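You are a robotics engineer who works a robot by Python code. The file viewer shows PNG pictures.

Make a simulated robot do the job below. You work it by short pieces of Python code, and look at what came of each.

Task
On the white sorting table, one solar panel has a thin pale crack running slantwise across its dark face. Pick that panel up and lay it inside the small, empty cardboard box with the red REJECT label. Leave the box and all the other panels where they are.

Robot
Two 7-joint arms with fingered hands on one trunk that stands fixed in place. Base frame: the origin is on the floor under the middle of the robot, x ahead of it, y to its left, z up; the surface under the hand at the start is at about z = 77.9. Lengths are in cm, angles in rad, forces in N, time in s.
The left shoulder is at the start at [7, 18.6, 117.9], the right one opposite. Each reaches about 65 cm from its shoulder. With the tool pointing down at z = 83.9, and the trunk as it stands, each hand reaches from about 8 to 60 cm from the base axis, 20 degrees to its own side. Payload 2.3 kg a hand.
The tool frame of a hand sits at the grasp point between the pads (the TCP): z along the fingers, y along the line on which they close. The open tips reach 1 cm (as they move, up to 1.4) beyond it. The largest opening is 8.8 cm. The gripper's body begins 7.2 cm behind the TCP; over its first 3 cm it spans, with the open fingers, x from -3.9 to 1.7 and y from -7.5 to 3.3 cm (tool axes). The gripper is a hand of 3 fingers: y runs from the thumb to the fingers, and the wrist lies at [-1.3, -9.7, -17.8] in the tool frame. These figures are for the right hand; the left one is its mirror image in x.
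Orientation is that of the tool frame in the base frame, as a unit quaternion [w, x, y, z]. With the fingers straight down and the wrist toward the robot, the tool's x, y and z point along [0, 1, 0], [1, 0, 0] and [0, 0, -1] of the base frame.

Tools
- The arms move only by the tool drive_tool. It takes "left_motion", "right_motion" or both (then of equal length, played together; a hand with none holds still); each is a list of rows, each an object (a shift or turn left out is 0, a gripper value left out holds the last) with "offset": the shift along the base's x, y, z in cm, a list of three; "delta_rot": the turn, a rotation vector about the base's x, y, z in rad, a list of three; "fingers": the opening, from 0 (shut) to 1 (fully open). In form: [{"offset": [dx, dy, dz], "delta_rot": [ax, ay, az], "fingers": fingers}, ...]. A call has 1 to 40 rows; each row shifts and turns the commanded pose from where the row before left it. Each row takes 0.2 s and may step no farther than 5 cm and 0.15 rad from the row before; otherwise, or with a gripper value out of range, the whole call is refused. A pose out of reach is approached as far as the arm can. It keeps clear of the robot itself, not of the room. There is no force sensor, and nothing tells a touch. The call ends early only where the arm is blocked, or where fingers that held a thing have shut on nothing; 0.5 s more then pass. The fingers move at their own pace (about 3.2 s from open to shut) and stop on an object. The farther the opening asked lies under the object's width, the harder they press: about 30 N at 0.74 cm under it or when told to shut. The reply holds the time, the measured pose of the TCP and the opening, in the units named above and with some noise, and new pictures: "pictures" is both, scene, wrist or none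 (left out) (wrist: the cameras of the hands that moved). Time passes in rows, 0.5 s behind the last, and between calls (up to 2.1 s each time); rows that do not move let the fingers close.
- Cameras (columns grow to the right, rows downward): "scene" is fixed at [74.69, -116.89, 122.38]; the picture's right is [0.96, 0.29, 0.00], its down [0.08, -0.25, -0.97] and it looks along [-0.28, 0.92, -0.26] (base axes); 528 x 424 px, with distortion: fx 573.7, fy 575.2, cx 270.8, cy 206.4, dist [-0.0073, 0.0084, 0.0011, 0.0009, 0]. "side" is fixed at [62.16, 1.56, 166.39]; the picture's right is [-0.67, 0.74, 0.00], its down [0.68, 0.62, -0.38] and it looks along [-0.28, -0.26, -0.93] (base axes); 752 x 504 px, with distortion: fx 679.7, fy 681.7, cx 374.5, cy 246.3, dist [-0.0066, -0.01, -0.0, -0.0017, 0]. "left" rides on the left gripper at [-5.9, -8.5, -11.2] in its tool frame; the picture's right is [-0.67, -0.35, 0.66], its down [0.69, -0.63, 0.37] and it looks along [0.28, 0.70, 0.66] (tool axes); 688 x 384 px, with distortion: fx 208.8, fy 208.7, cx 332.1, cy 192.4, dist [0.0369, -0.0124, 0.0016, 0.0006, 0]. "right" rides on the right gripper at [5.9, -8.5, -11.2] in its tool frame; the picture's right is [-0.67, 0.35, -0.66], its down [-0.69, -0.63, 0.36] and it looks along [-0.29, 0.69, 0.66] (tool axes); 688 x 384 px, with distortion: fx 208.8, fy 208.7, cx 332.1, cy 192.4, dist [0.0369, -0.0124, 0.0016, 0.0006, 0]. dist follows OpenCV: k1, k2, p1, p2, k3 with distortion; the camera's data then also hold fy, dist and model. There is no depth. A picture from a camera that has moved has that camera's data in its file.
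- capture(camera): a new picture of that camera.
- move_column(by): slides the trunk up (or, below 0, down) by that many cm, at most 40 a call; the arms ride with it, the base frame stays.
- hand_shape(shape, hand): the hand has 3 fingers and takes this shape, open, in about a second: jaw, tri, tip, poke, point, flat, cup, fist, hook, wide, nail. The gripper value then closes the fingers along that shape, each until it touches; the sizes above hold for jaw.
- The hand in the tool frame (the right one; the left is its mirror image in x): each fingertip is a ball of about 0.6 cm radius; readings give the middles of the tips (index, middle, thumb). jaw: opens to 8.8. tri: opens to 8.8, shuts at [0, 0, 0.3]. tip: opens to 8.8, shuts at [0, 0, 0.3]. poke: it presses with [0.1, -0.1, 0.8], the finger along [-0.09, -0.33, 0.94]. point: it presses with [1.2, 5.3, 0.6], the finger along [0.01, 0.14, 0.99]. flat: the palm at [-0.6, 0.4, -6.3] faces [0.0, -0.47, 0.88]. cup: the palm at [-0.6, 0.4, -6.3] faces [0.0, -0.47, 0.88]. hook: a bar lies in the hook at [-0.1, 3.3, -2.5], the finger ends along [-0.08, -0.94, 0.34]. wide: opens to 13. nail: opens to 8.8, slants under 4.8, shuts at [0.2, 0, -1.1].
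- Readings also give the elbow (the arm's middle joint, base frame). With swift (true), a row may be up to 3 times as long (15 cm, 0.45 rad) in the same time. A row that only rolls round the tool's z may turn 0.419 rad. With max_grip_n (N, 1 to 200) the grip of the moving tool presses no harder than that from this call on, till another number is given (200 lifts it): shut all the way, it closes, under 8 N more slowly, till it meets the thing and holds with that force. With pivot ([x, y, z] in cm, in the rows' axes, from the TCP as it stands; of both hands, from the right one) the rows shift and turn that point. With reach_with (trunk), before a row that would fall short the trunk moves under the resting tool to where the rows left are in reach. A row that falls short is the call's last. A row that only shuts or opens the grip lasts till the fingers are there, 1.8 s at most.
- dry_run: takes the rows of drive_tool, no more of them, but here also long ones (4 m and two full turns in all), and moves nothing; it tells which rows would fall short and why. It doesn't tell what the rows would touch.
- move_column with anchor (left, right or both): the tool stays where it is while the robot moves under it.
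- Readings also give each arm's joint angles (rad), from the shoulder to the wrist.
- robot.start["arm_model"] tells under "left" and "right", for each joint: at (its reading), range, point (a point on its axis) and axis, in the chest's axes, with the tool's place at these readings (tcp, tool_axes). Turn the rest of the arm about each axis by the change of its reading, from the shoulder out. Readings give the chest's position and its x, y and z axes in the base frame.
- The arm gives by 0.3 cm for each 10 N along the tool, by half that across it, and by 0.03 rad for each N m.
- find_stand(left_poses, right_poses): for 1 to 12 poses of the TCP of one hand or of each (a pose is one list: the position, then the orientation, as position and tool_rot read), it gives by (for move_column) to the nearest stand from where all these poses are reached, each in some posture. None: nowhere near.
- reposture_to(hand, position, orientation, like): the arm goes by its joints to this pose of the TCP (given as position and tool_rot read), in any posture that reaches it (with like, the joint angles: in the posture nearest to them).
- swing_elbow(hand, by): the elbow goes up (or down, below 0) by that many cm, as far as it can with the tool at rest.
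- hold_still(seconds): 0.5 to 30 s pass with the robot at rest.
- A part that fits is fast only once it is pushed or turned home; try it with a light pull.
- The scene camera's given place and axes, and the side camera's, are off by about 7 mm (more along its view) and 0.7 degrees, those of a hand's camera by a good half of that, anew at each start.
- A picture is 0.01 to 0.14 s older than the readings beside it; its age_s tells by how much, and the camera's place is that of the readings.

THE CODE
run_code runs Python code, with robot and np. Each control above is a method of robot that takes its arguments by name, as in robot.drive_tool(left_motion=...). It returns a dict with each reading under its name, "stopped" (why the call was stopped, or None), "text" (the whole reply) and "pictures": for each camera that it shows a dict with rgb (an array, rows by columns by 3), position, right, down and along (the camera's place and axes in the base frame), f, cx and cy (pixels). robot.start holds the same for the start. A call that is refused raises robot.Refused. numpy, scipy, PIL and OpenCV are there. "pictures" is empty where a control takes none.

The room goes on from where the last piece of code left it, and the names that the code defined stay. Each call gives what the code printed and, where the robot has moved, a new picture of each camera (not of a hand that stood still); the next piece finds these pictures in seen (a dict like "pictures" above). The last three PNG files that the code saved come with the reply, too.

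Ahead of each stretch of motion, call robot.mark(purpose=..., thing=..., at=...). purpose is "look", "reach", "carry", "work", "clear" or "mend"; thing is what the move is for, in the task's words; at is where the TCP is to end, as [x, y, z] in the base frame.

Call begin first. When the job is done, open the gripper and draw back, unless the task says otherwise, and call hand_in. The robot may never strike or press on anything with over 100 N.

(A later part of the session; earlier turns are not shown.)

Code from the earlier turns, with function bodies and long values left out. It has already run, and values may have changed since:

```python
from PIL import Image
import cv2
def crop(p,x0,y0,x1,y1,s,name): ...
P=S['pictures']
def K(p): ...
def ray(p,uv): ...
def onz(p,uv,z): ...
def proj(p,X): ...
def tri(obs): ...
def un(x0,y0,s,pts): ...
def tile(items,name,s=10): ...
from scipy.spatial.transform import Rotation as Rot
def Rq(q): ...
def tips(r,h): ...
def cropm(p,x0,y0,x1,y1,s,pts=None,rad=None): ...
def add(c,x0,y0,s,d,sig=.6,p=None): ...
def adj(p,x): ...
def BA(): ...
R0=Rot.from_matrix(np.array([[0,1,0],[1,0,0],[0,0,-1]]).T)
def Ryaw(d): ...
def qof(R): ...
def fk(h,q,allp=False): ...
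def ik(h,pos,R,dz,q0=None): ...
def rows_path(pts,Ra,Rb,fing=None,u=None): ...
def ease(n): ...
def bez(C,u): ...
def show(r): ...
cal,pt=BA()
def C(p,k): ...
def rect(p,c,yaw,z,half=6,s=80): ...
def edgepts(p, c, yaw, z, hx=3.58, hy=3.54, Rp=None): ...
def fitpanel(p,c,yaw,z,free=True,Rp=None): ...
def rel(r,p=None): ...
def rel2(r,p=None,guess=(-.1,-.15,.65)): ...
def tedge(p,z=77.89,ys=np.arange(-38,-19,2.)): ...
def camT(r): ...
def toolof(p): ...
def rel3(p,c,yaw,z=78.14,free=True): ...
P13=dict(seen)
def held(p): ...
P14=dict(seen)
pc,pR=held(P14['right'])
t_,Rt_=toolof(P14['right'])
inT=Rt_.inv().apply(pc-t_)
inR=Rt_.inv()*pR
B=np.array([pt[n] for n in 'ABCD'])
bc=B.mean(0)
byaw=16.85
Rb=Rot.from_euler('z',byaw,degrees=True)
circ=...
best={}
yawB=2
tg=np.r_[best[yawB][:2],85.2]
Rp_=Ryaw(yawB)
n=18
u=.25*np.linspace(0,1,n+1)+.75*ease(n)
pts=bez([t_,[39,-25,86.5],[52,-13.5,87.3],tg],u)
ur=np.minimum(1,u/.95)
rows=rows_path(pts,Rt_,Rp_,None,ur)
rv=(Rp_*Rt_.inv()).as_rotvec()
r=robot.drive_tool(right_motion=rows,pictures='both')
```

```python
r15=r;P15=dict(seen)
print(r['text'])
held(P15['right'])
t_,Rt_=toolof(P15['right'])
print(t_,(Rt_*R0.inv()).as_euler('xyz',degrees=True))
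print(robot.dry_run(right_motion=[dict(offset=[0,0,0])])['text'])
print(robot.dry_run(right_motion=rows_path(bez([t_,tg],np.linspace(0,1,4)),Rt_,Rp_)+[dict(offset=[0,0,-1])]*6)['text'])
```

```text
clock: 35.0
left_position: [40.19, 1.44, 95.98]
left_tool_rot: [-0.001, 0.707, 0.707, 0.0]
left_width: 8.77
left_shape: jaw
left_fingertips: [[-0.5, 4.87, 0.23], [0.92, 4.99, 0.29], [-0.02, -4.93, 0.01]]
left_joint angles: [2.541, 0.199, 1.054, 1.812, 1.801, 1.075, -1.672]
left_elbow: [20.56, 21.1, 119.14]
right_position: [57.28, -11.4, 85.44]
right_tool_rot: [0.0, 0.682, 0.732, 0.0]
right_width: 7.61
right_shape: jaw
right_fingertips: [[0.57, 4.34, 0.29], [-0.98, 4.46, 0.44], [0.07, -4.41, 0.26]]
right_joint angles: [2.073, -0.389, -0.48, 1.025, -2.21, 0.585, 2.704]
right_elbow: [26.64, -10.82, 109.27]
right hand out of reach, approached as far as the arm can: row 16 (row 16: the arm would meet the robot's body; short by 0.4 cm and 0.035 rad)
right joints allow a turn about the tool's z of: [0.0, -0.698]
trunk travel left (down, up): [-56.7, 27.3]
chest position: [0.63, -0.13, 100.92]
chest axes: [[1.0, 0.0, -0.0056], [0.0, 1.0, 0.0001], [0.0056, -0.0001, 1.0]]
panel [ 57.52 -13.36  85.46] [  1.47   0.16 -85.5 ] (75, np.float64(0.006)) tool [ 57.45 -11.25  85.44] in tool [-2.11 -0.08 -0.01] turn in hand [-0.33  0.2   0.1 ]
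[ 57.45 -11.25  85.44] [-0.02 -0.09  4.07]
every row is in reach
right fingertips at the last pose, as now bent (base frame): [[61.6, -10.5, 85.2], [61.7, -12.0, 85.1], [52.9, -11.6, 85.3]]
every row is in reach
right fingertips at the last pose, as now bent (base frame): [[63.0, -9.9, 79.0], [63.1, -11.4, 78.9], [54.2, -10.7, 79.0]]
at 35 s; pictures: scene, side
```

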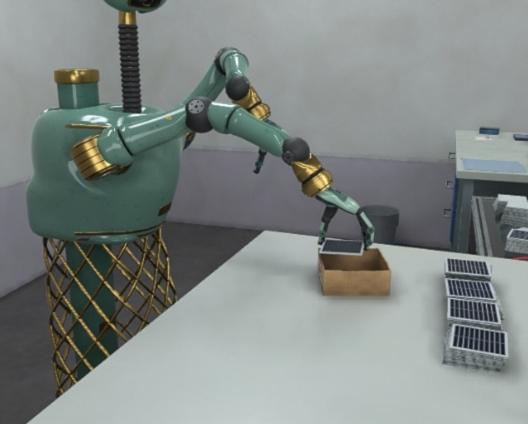

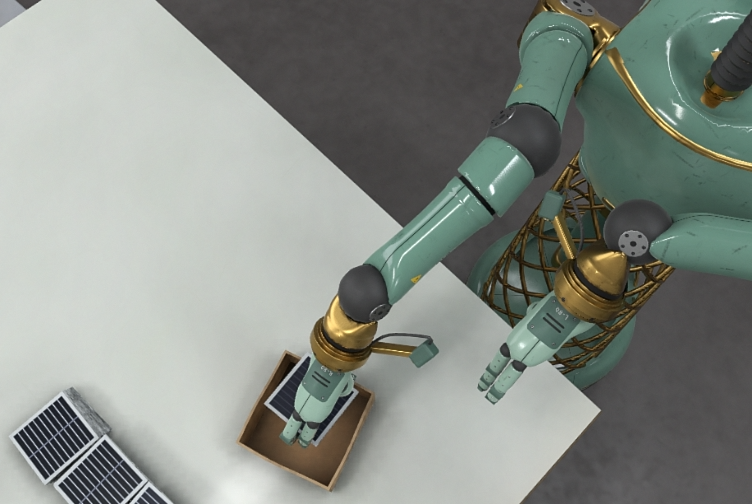

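```python
def boxview(p,k,z=82.9,extra=None):
    im=rect(adj(p,cal[k]),bc,byaw,z,half=8,s=55)
    for h,col in((6.2,(255,0,0)),(5.9,(0,255,0))): cv2.rectangle(im,(int((8-h)*55),)*2,(int((8+h)*55),)*2,col,1)
    return im
Image.fromarray(boxview(P15['right'],'right')).save('a.png')
Image.fromarray(boxview(P15['side'],'side')).save('b.png')
W=t_+Rt_.apply(circ[:,:3])
im=cropm(C(P15,'scene'),305,195,400,300,9)
q=C(P15,'scene')
for X,rad,u_ in zip(W,circ[:,3],proj(q,W)):
    cv2.circle(im,(int((u_[0]-305+.5)*9),int((u_[1]-195+.5)*9)),max(2,int(rad*q['f']*9/np.dot(X-q['position'],q['along']))),(255,0,0),1)
Image.fromarray(im).save('c.png')
```

```text
at 35 s; pictures: a.png, b.png, c.png
```

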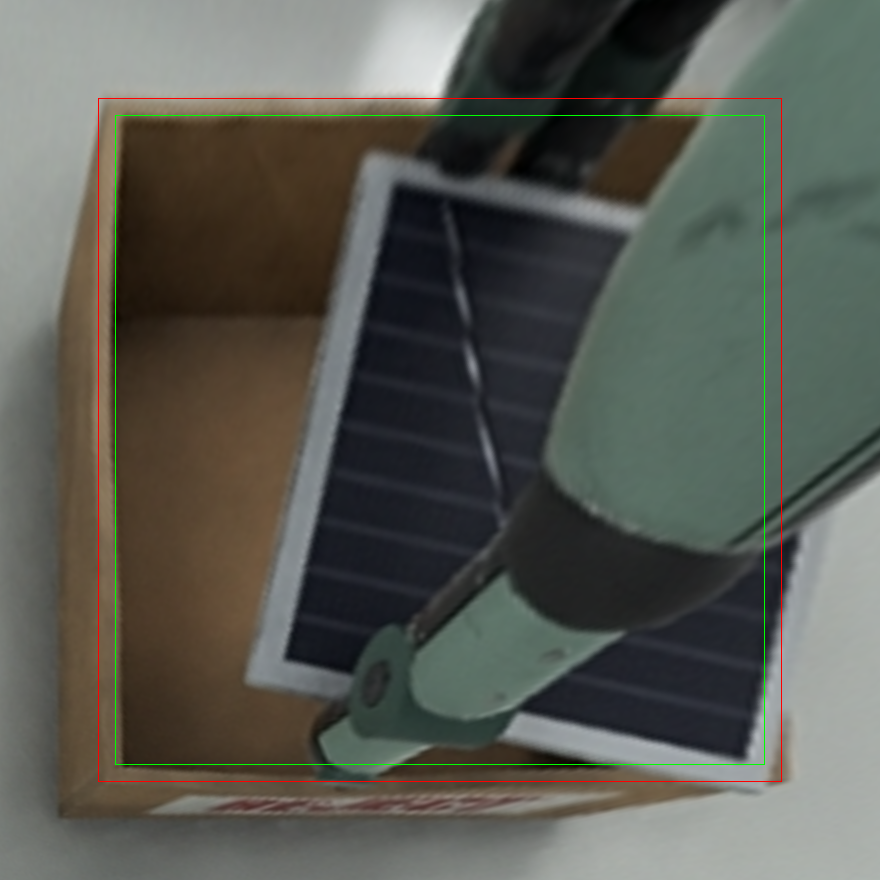

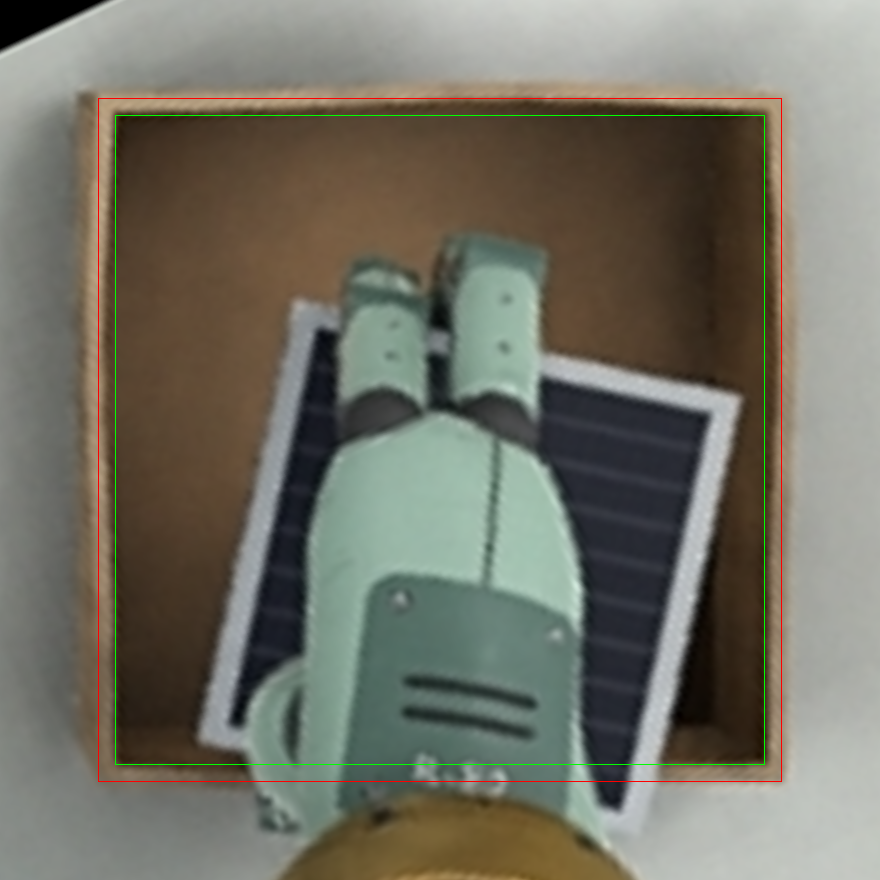

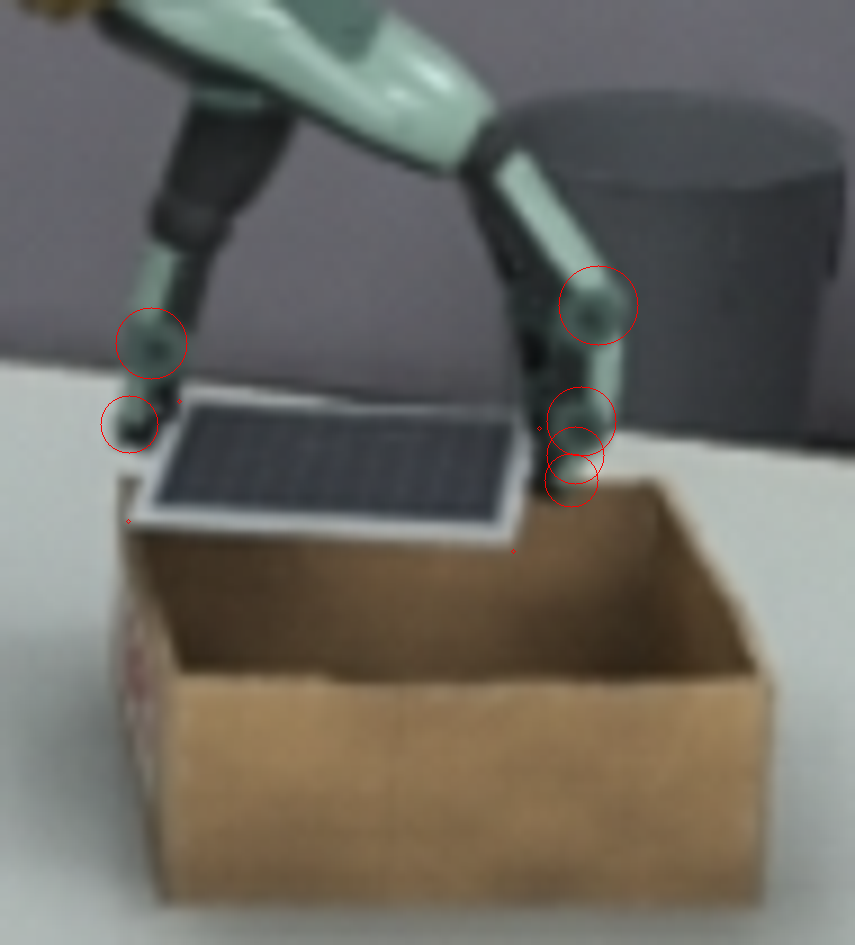

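```python
cp=Rb.inv().apply(C(P15,'right')['position']-bc);s_=(5.9-cp[0])/(2.24-cp[0]);print('floor z',82.9+cp[2]*(1-s_))
tg=np.array([58.87,-10.55,84.1]);u=ease(5)
rows=rows_path(bez([t_,[58.8,-10.58,85.2],tg],u),Rt_,Rt_,None,u)
d=robot.dry_run(right_motion=rows);print(d['text'])
if 'every row' in d['text']:
    r=robot.drive_tool(right_motion=rows,pictures='both');show(r);print([l for l in r['text'].split('\n') if 'reach' in l or 'allow' in l])
    c_,R_=held(r['pictures']['right'])
    cor=c_+R_.apply([[a*3.98,b*3.98,0] for a in(1,-1) for b in(1,-1)]);print('corners in box',Rb.inv().apply(cor-bc))
    t2,R2=toolof(r['pictures']['right']);L=Rb.inv().apply(t2+R2.apply(circ[:6,:3])-bc);print('fingers',np.abs(L[:,0])+circ[:6,3])
    Image.fromarray(boxview(r['pictures']['right'],'right')).save('a.png')
    Image.fromarray(cropm(r['pictures']['scene'],305,195,400,300,9)).save('b.png')
```

```text
floor z 78.2468295973164
every row is in reach
right fingertips at the last pose, as now bent (base frame): [[63.0, -9.8, 83.9], [63.1, -11.3, 83.8], [54.3, -10.9, 83.9]]
None 36.9 [58.71, -10.65, 84.13] [0.0, 0.682, 0.732, 0.0] w 7.71 [[0.57, 4.34, 0.29], [-0.98, 4.46, 0.44], [0.07, -4.41, 0.26]] [1.944, -0.374, -0.56, 0.834, -2.243, 0.63, 2.815] [0.65, -0.12, 100.92]
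 tips [[63.0, -9.77, 83.84], [63.23, -11.31, 83.69], [54.31, -10.89, 83.87]]
["right joints allow a turn about the tool's z of: [0.0, -0.524]"]
panel [ 58.91 -12.61  84.27] [  1.82  -1.1  -85.2 ] (76, np.float64(0.006)) tool [ 58.84 -10.49  84.25] in tool [-2.11 -0.07 -0.02] turn in hand [-0.63 -1.19 -0.21]
corners in box [[ 2.52 -4.63  1.57]
 [-5.27 -2.98  1.32]
 [ 4.18  3.15  1.42]
 [-3.6   4.8   1.17]]
fingers [5.43 5.15 5.43 5.07 5.33 5.6 ]
at 37 s; pictures: scene, right, side, a.png, b.png
```

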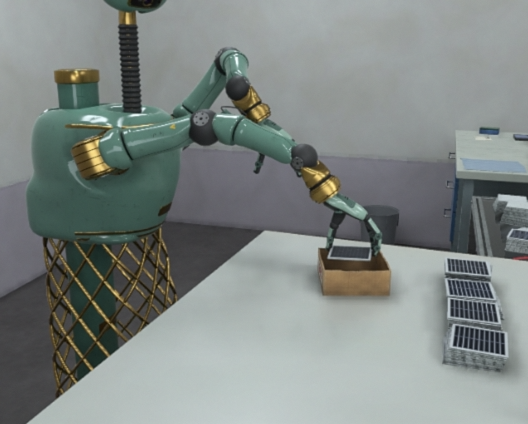

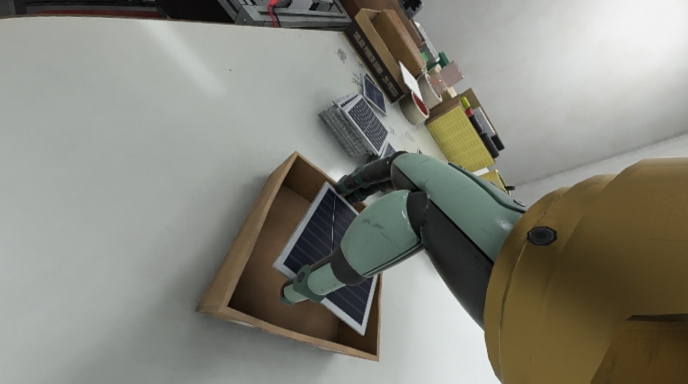

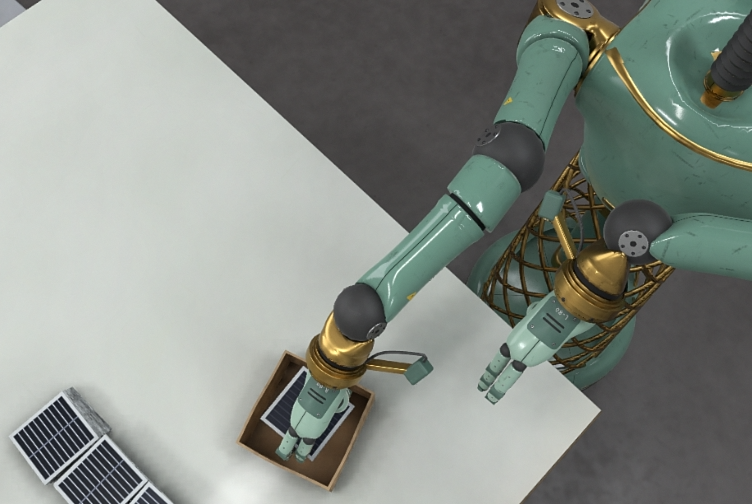

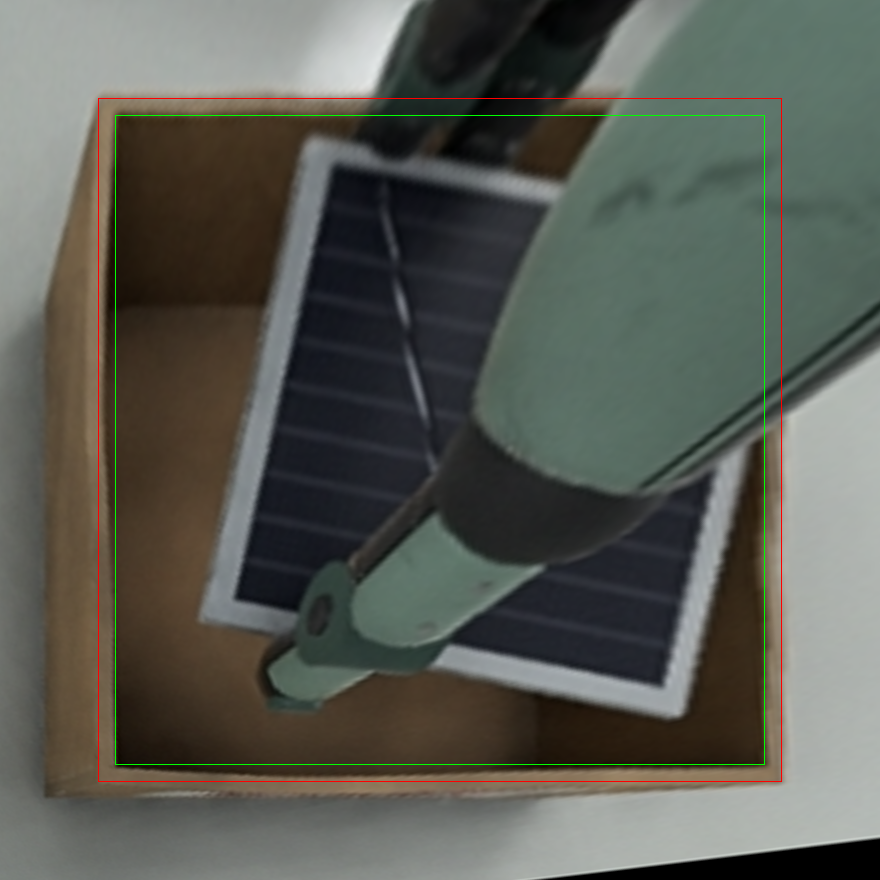

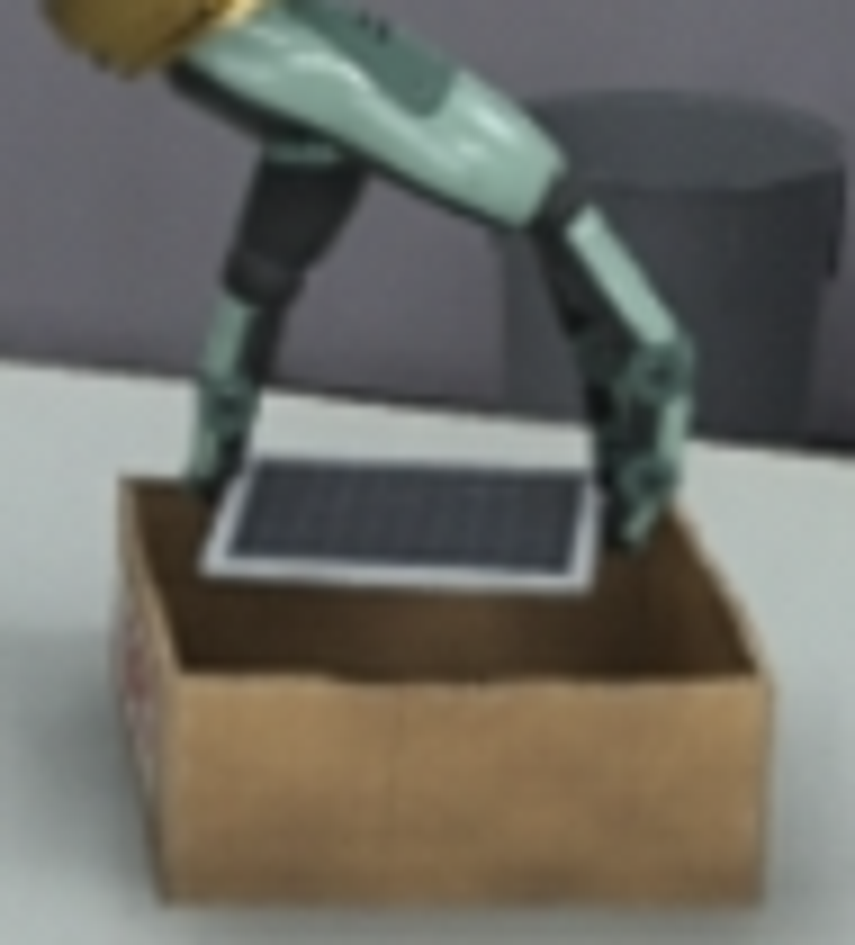

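```python
r16=r
u=ease(9);Rl=Rot.from_rotvec(.12*np.array([np.cos(.07),np.sin(.07),0]))
rows=rows_path(bez([[0,0,0],[0,0,-4.82]],u),Rot.identity(),Rl,None,u)
d=robot.dry_run(right_motion=rows);print(d['text'])
if 'every row' in d['text']:
    r=robot.drive_tool(right_motion=rows,pictures='both');show(r);print([l for l in r['text'].split('\n') if 'reach' in l or 'allow' in l])
    Image.fromarray(boxview(r['pictures']['right'],'right')).save('a.png')
    Image.fromarray(cropm(r['pictures']['scene'],305,205,400,305,9)).save('b.png')
    c_,R_=held(r['pictures']['right'])
    cor=c_+R_.apply([[a*3.98,b*3.98,0] for a in(1,-1) for b in(1,-1)]);print('corners in box',Rb.inv().apply(cor-bc),cor[:,2])
    t2,R2=toolof(r['pictures']['right']);L=Rb.inv().apply(t2+R2.apply(circ[:6,:3])-bc);print('fingers',np.abs(L[:,0])+circ[:6,3])
```

```text
every row is in reach
right fingertips at the last pose, as now bent (base frame): [[63.0, -9.8, 79.1], [63.1, -11.3, 78.9], [54.3, -10.9, 79.1]]
None 39.0 [58.68, -10.68, 79.44] [-0.043, 0.68, 0.731, 0.04] w 7.7 [[0.57, 4.34, 0.29], [-0.95, 4.44, 0.41], [0.07, -4.41, 0.26]] [1.841, -0.278, -0.443, 0.827, -2.133, 0.524, 2.656] [0.58, -0.12, 100.92]
 tips [[62.97, -9.77, 79.22], [63.17, -11.25, 78.92], [54.27, -10.9, 79.19]]
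["right joints allow a turn about the tool's z of: [0.175, -0.349]"]
panel [ 58.9  -12.55  79.29] [  1.96   5.08 -85.13] (72, np.float64(0.005)) tool [ 58.82 -10.45  79.5 ] in tool [-2.12 -0.07 -0.04] turn in hand [-0.66 -1.67 -0.25]
corners in box [[ 2.53 -4.57 -3.82]
 [-5.25 -2.9  -4.1 ]
 [ 4.17  3.18 -3.12]
 [-3.61  4.86 -3.39]] [79.07 78.8  79.78 79.5 ]
fingers [5.43 5.2  5.43 5.08 5.3  5.5 ]
at 39 s; pictures: scene, right, side, a.png, b.png
```

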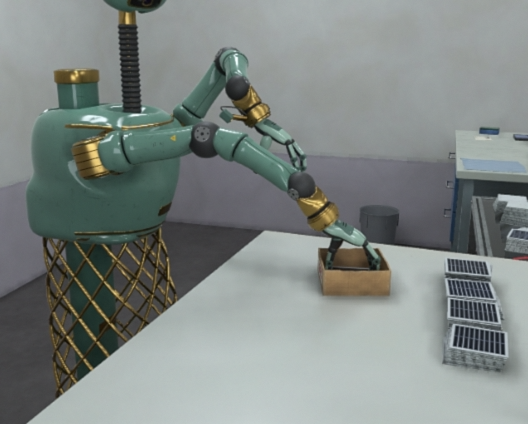

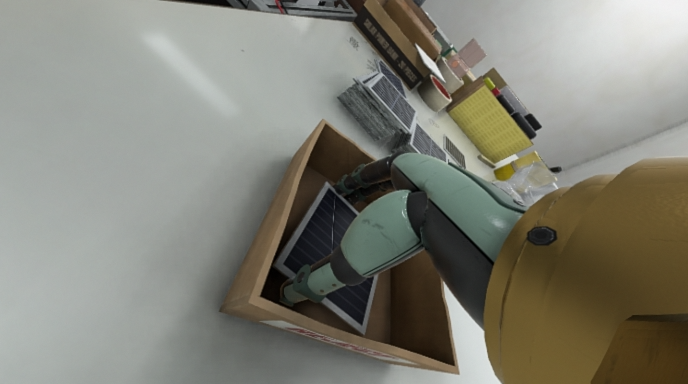

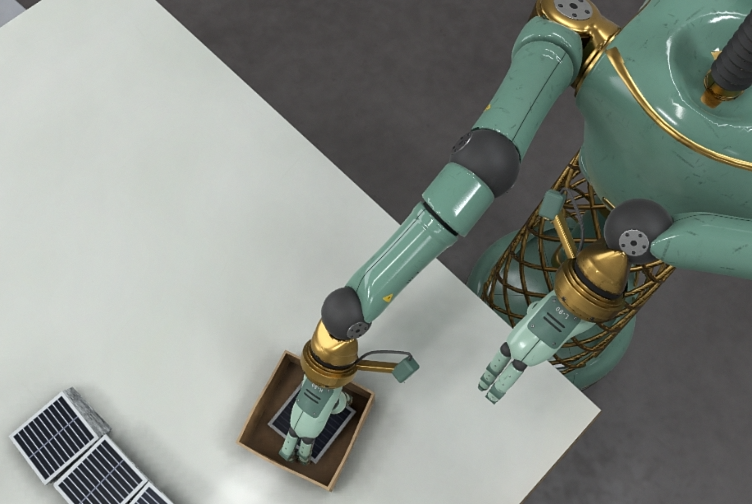

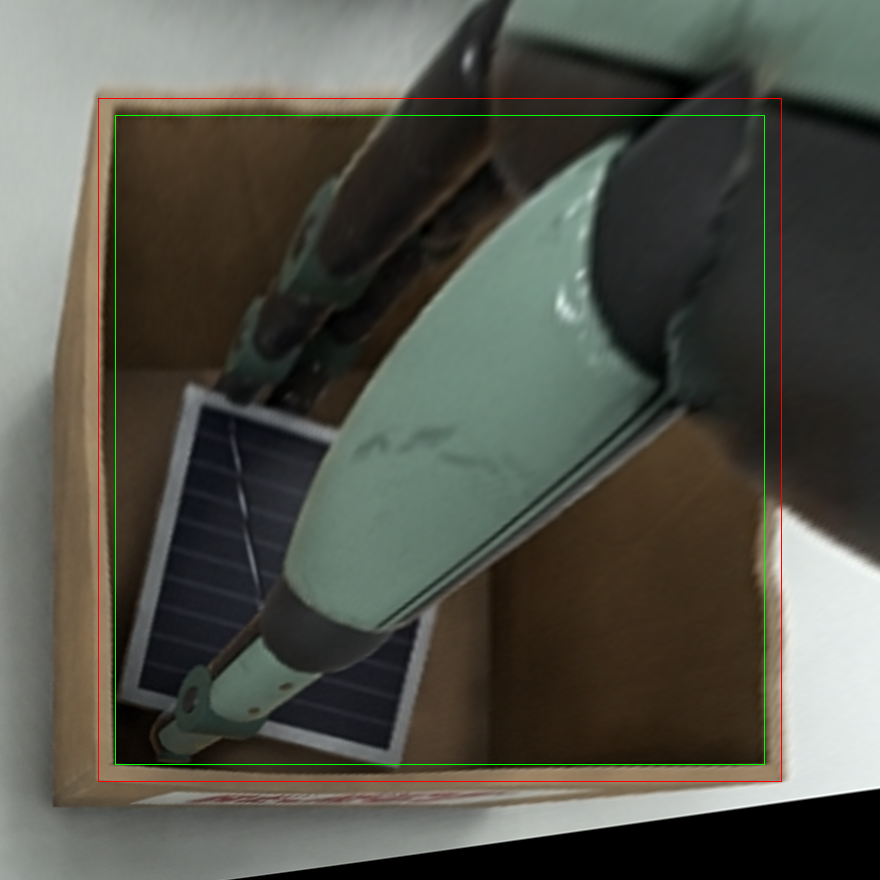

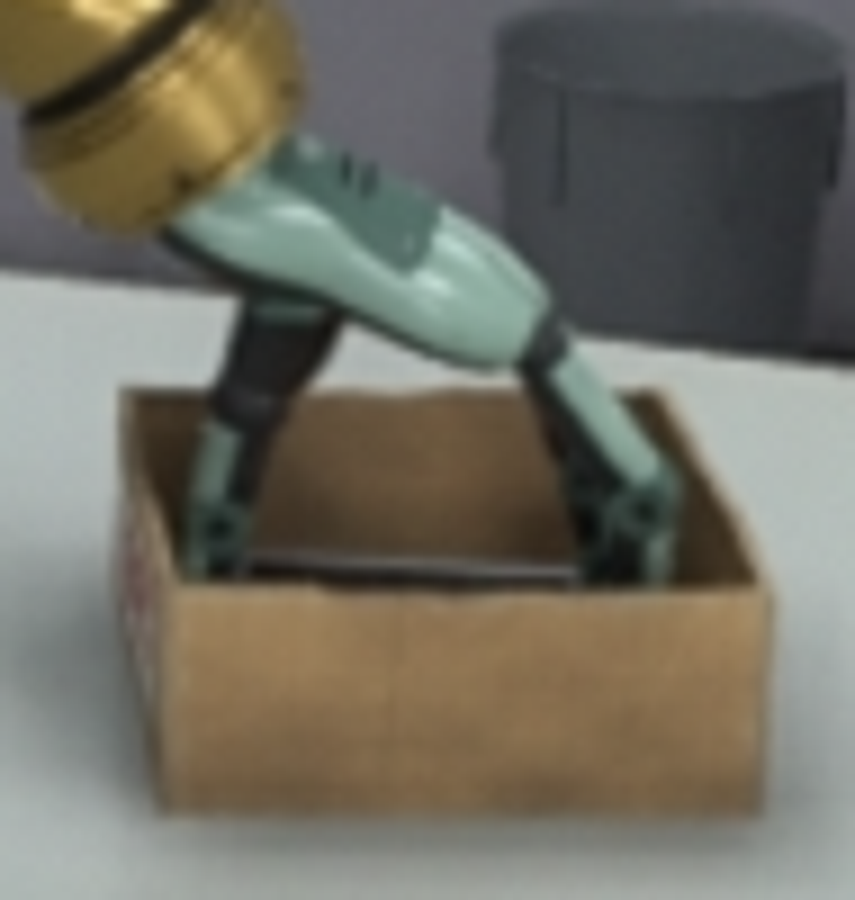

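```python
r17=r
robot.mark(purpose='clear',thing='cracked solar panel',at=[47,-21,91])
r=robot.drive_tool(right_motion=[dict(fingers=0.97)],pictures='both');show(r)
Image.fromarray(cropm(r['pictures']['right'],215,110,465,380,4)).save('a.png')
t2,R2=toolof(r['pictures']['right']);print(Rb.inv().apply(t2+R2.apply(r['right_fingertips'])-bc))
im=rect(adj(r['pictures']['right'],cal['right']),bc,byaw,78.46,half=8,s=55);cv2.rectangle(im,(115,115),(765,765),(0,255,0),1);Image.fromarray(im).save('b.png')
```

```text
None 40.0 [58.66, -10.67, 79.41] [-0.043, 0.68, 0.731, 0.04] w 8.17 [[0.57, 4.75, 0.27], [-0.97, 4.74, 0.43], [-0.04, -4.79, 0.2]] [1.841, -0.279, -0.445, 0.827, -2.133, 0.524, 2.658] [0.58, -0.13, 100.92]
 tips [[63.35, -9.73, 79.21], [63.45, -11.24, 78.87], [53.88, -11.03, 79.21]]
[[ 4.74  1.72 -3.61]
 [ 4.4   0.25 -3.95]
 [-4.7   3.24 -3.64]]
at 40 s; pictures: scene, right, side, a.png, b.png
```

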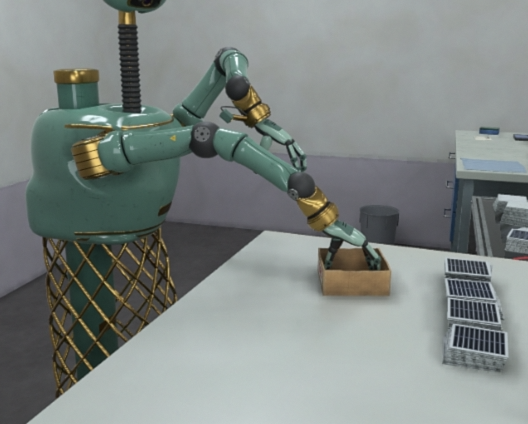

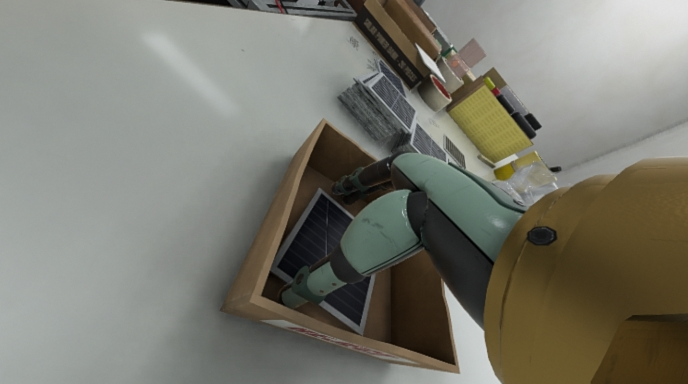

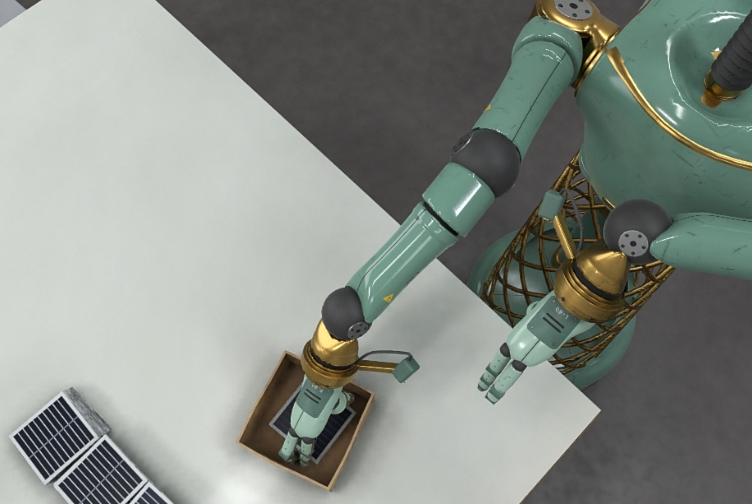

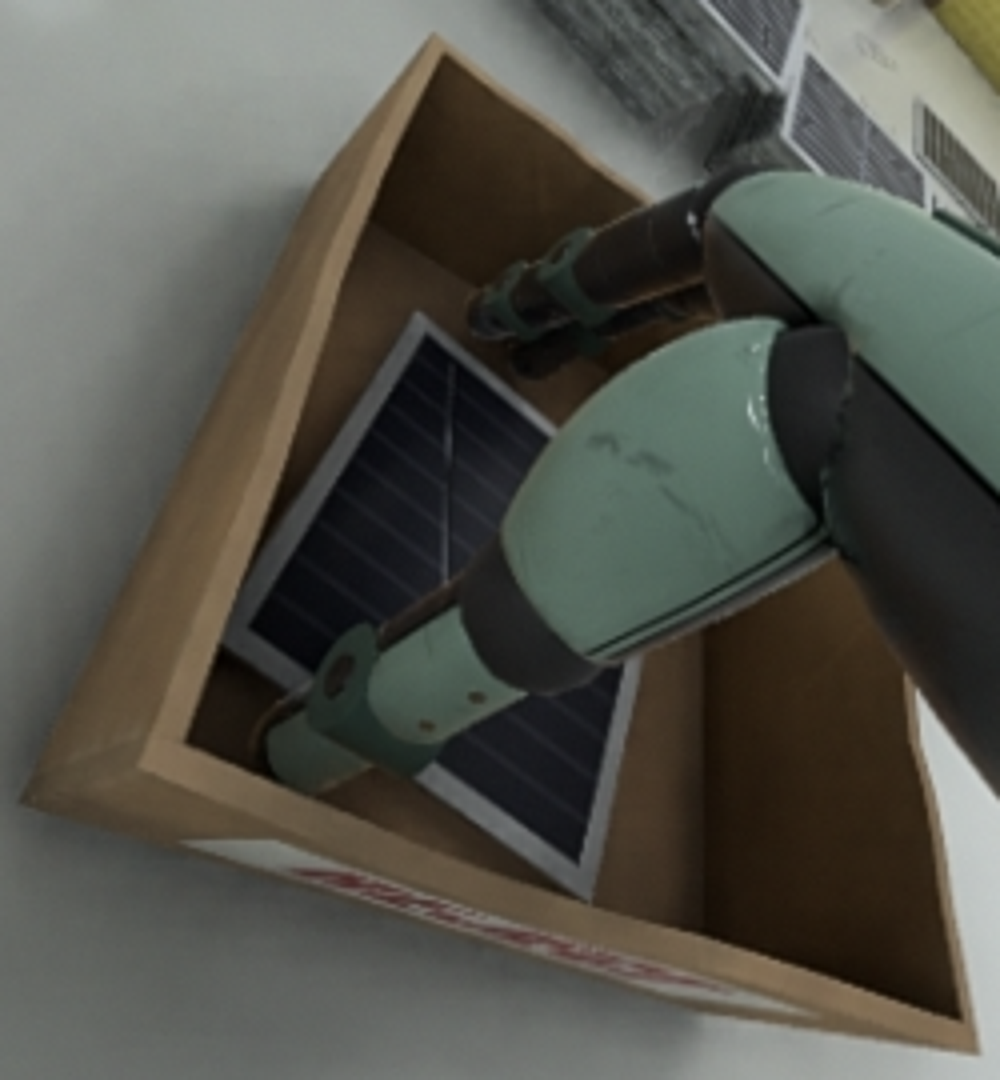

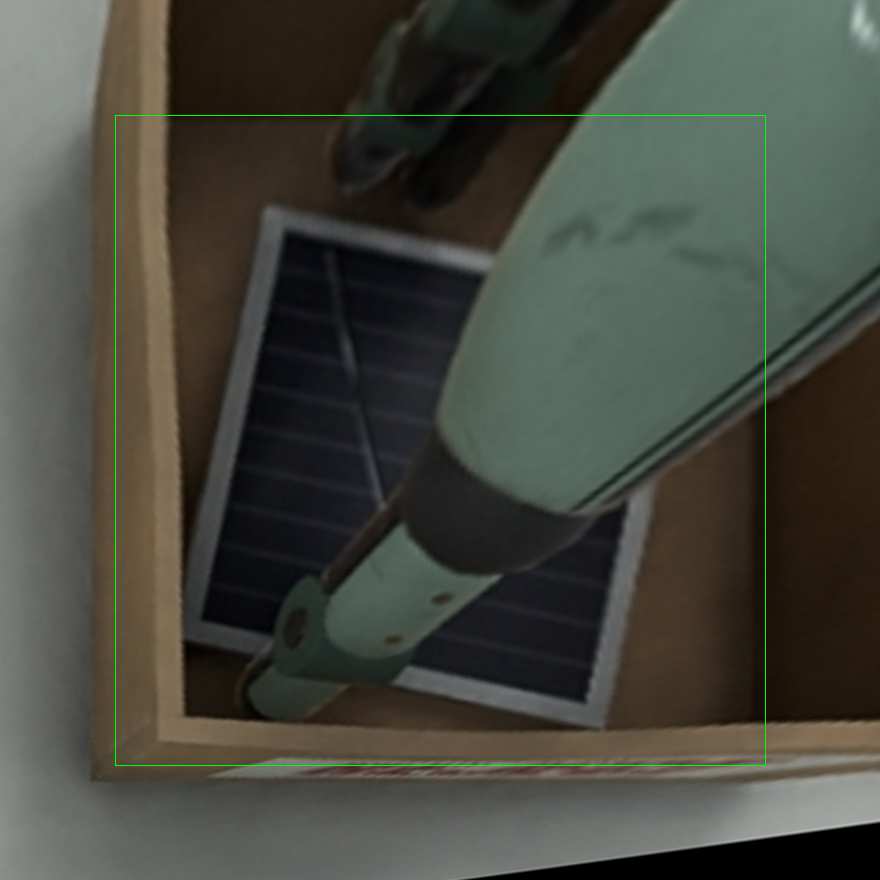

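```python
r18=r
robot.mark(purpose='clear',thing='cracked solar panel',at=[48.7,-20.7,90.4])
offs=[[0,0,.5],[0,0,1.1],[0,0,1.5],[0,0,1.7],[-.2,-.3,1.7],[-1,-1.2,1.6],[-2,-2.1,1.2],[-2.5,-2.4,.8],[-2.2,-2.1,.5],[-1.5,-1.3,.3],[-.6,-.6,.1]]
rows=[dict(offset=o) for o in offs]
for x in rows[6:]: x['fingers']=1.0
d=robot.dry_run(right_motion=rows);print(d['text'])
if 'every row' in d['text']:
    r=robot.drive_tool(right_motion=rows);show(r);print([l for l in r['text'].split('\n') if 'reach' in l])
    F={k:robot.capture(camera=k)['pictures'][k] for k in ('side','scene','left')}
    Image.fromarray(np.hstack([boxview(P['side'],'side'),boxview(F['side'],'side')])).save('a.png')
    Image.fromarray(np.hstack([cropm(P['scene'],300,230,528,390,3),cropm(F['scene'],300,230,528,390,3)])).save('b.png')
```

```text
every row is in reach
right fingertips at the last pose, as now bent (base frame): [[53.3, -19.7, 90.1], [53.5, -21.1, 89.9], [43.9, -20.9, 90.2]]
None 43.3 [48.77, -20.61, 90.37] [-0.044, 0.68, 0.73, 0.039] w 8.22 [[0.58, 4.99, 0.19], [-0.88, 5.01, 0.35], [-0.04, -5.07, 0.18]] [2.557, -0.037, -0.298, 1.658, -2.112, 0.508, 2.114] [0.48, -0.11, 100.96]
 tips [[53.7, -19.66, 90.23], [53.83, -21.09, 89.9], [43.71, -20.99, 90.2]]
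[]
at 43 s; pictures: scene, right, side, a.png, b.png
```

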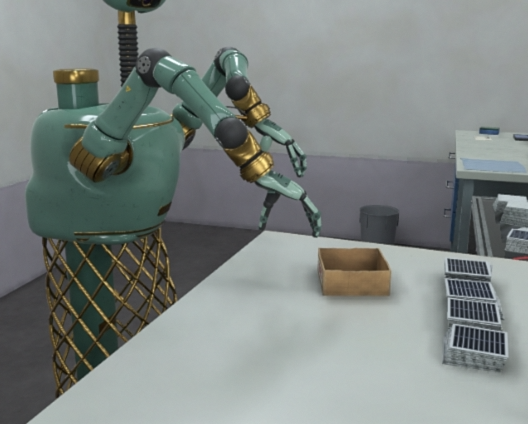

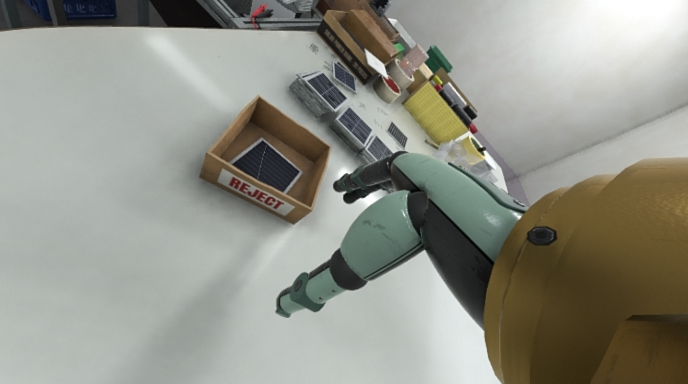

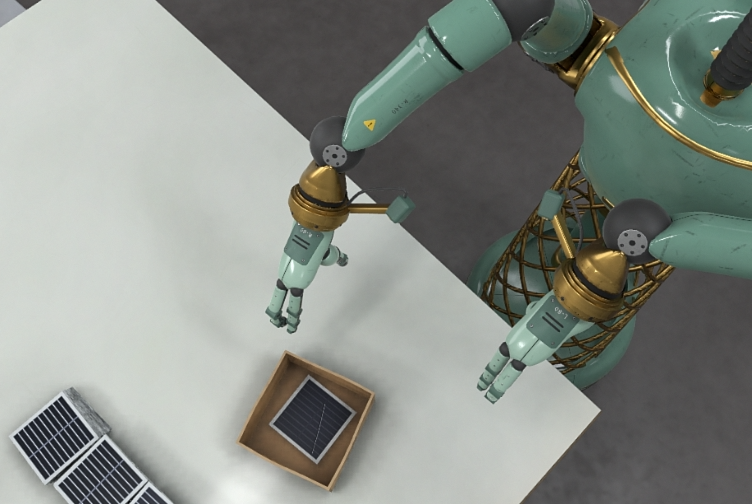

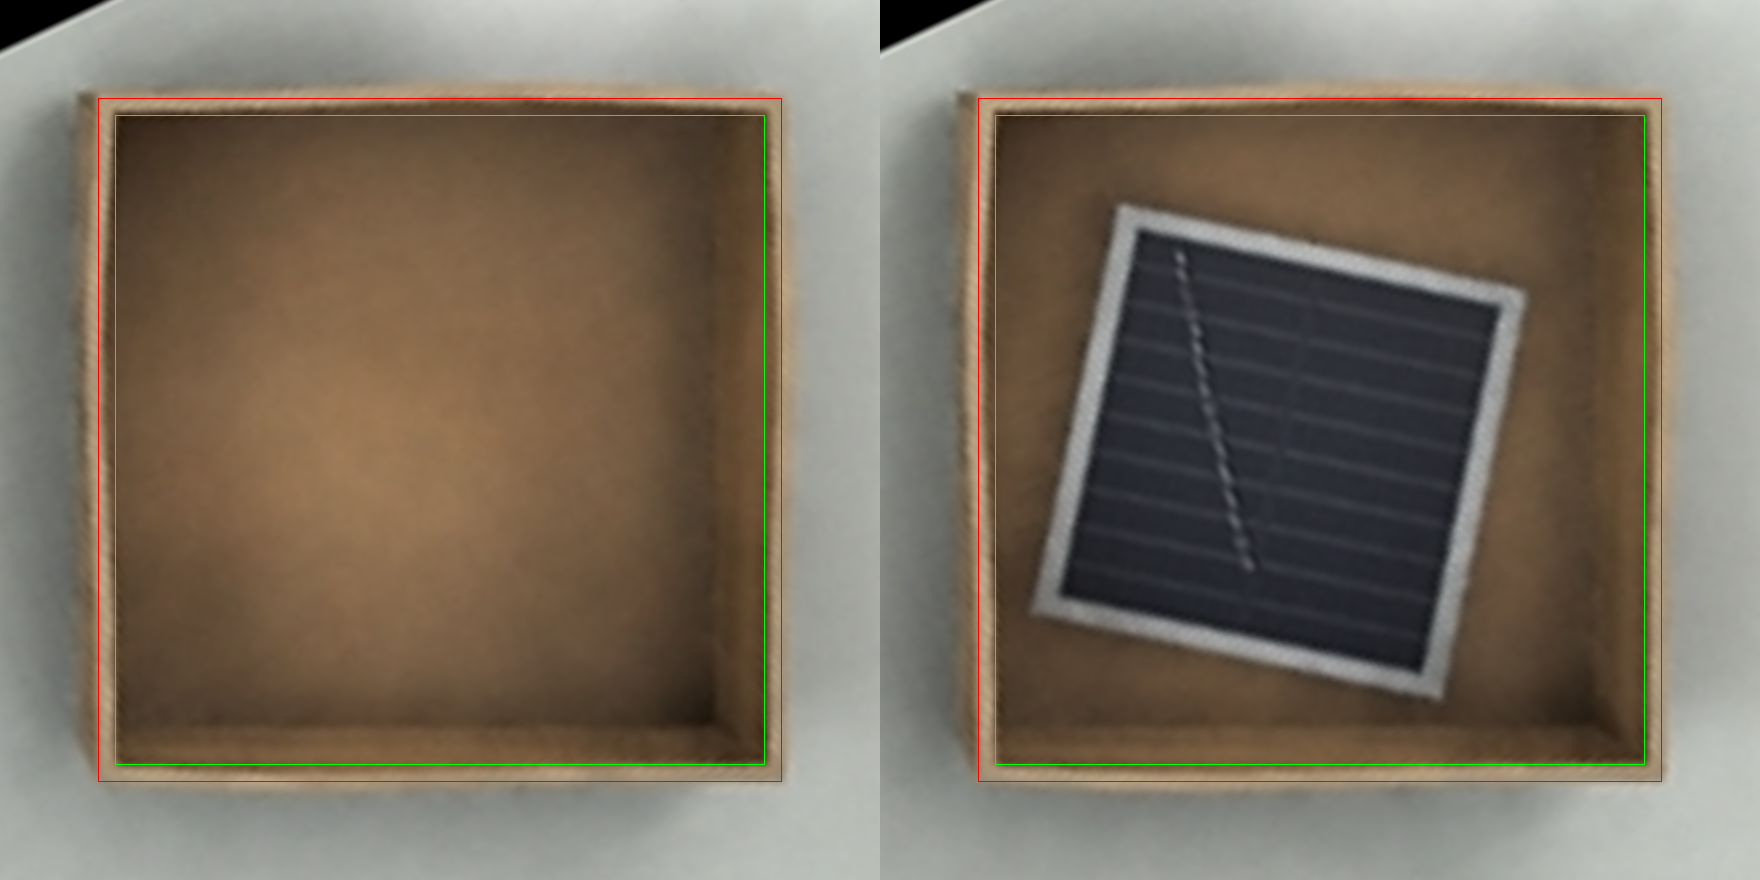

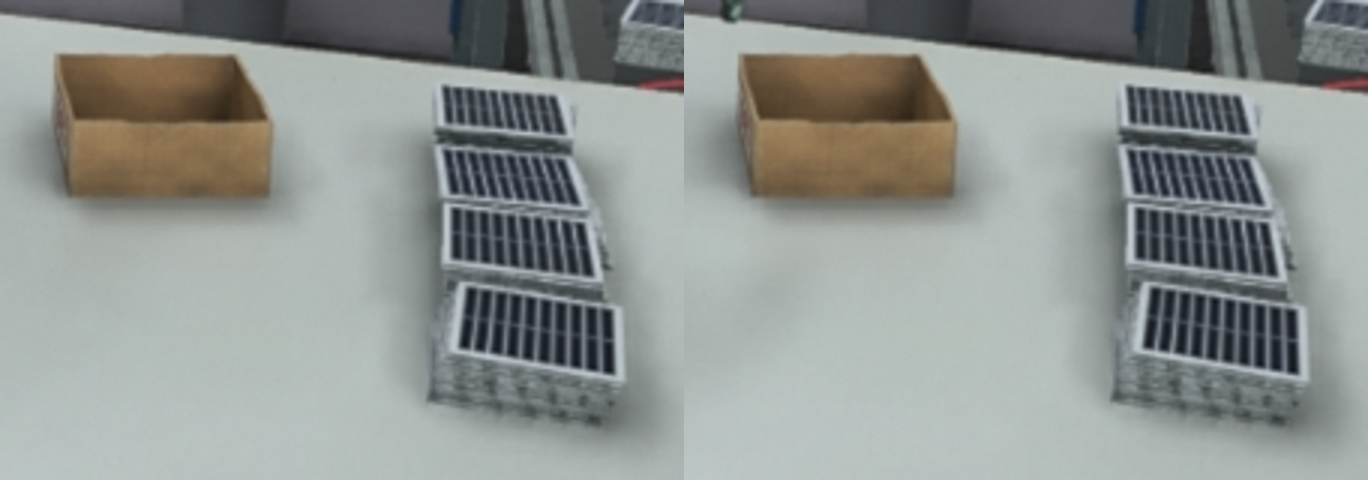

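Request:
hand_in()

```text
Handed in.
```

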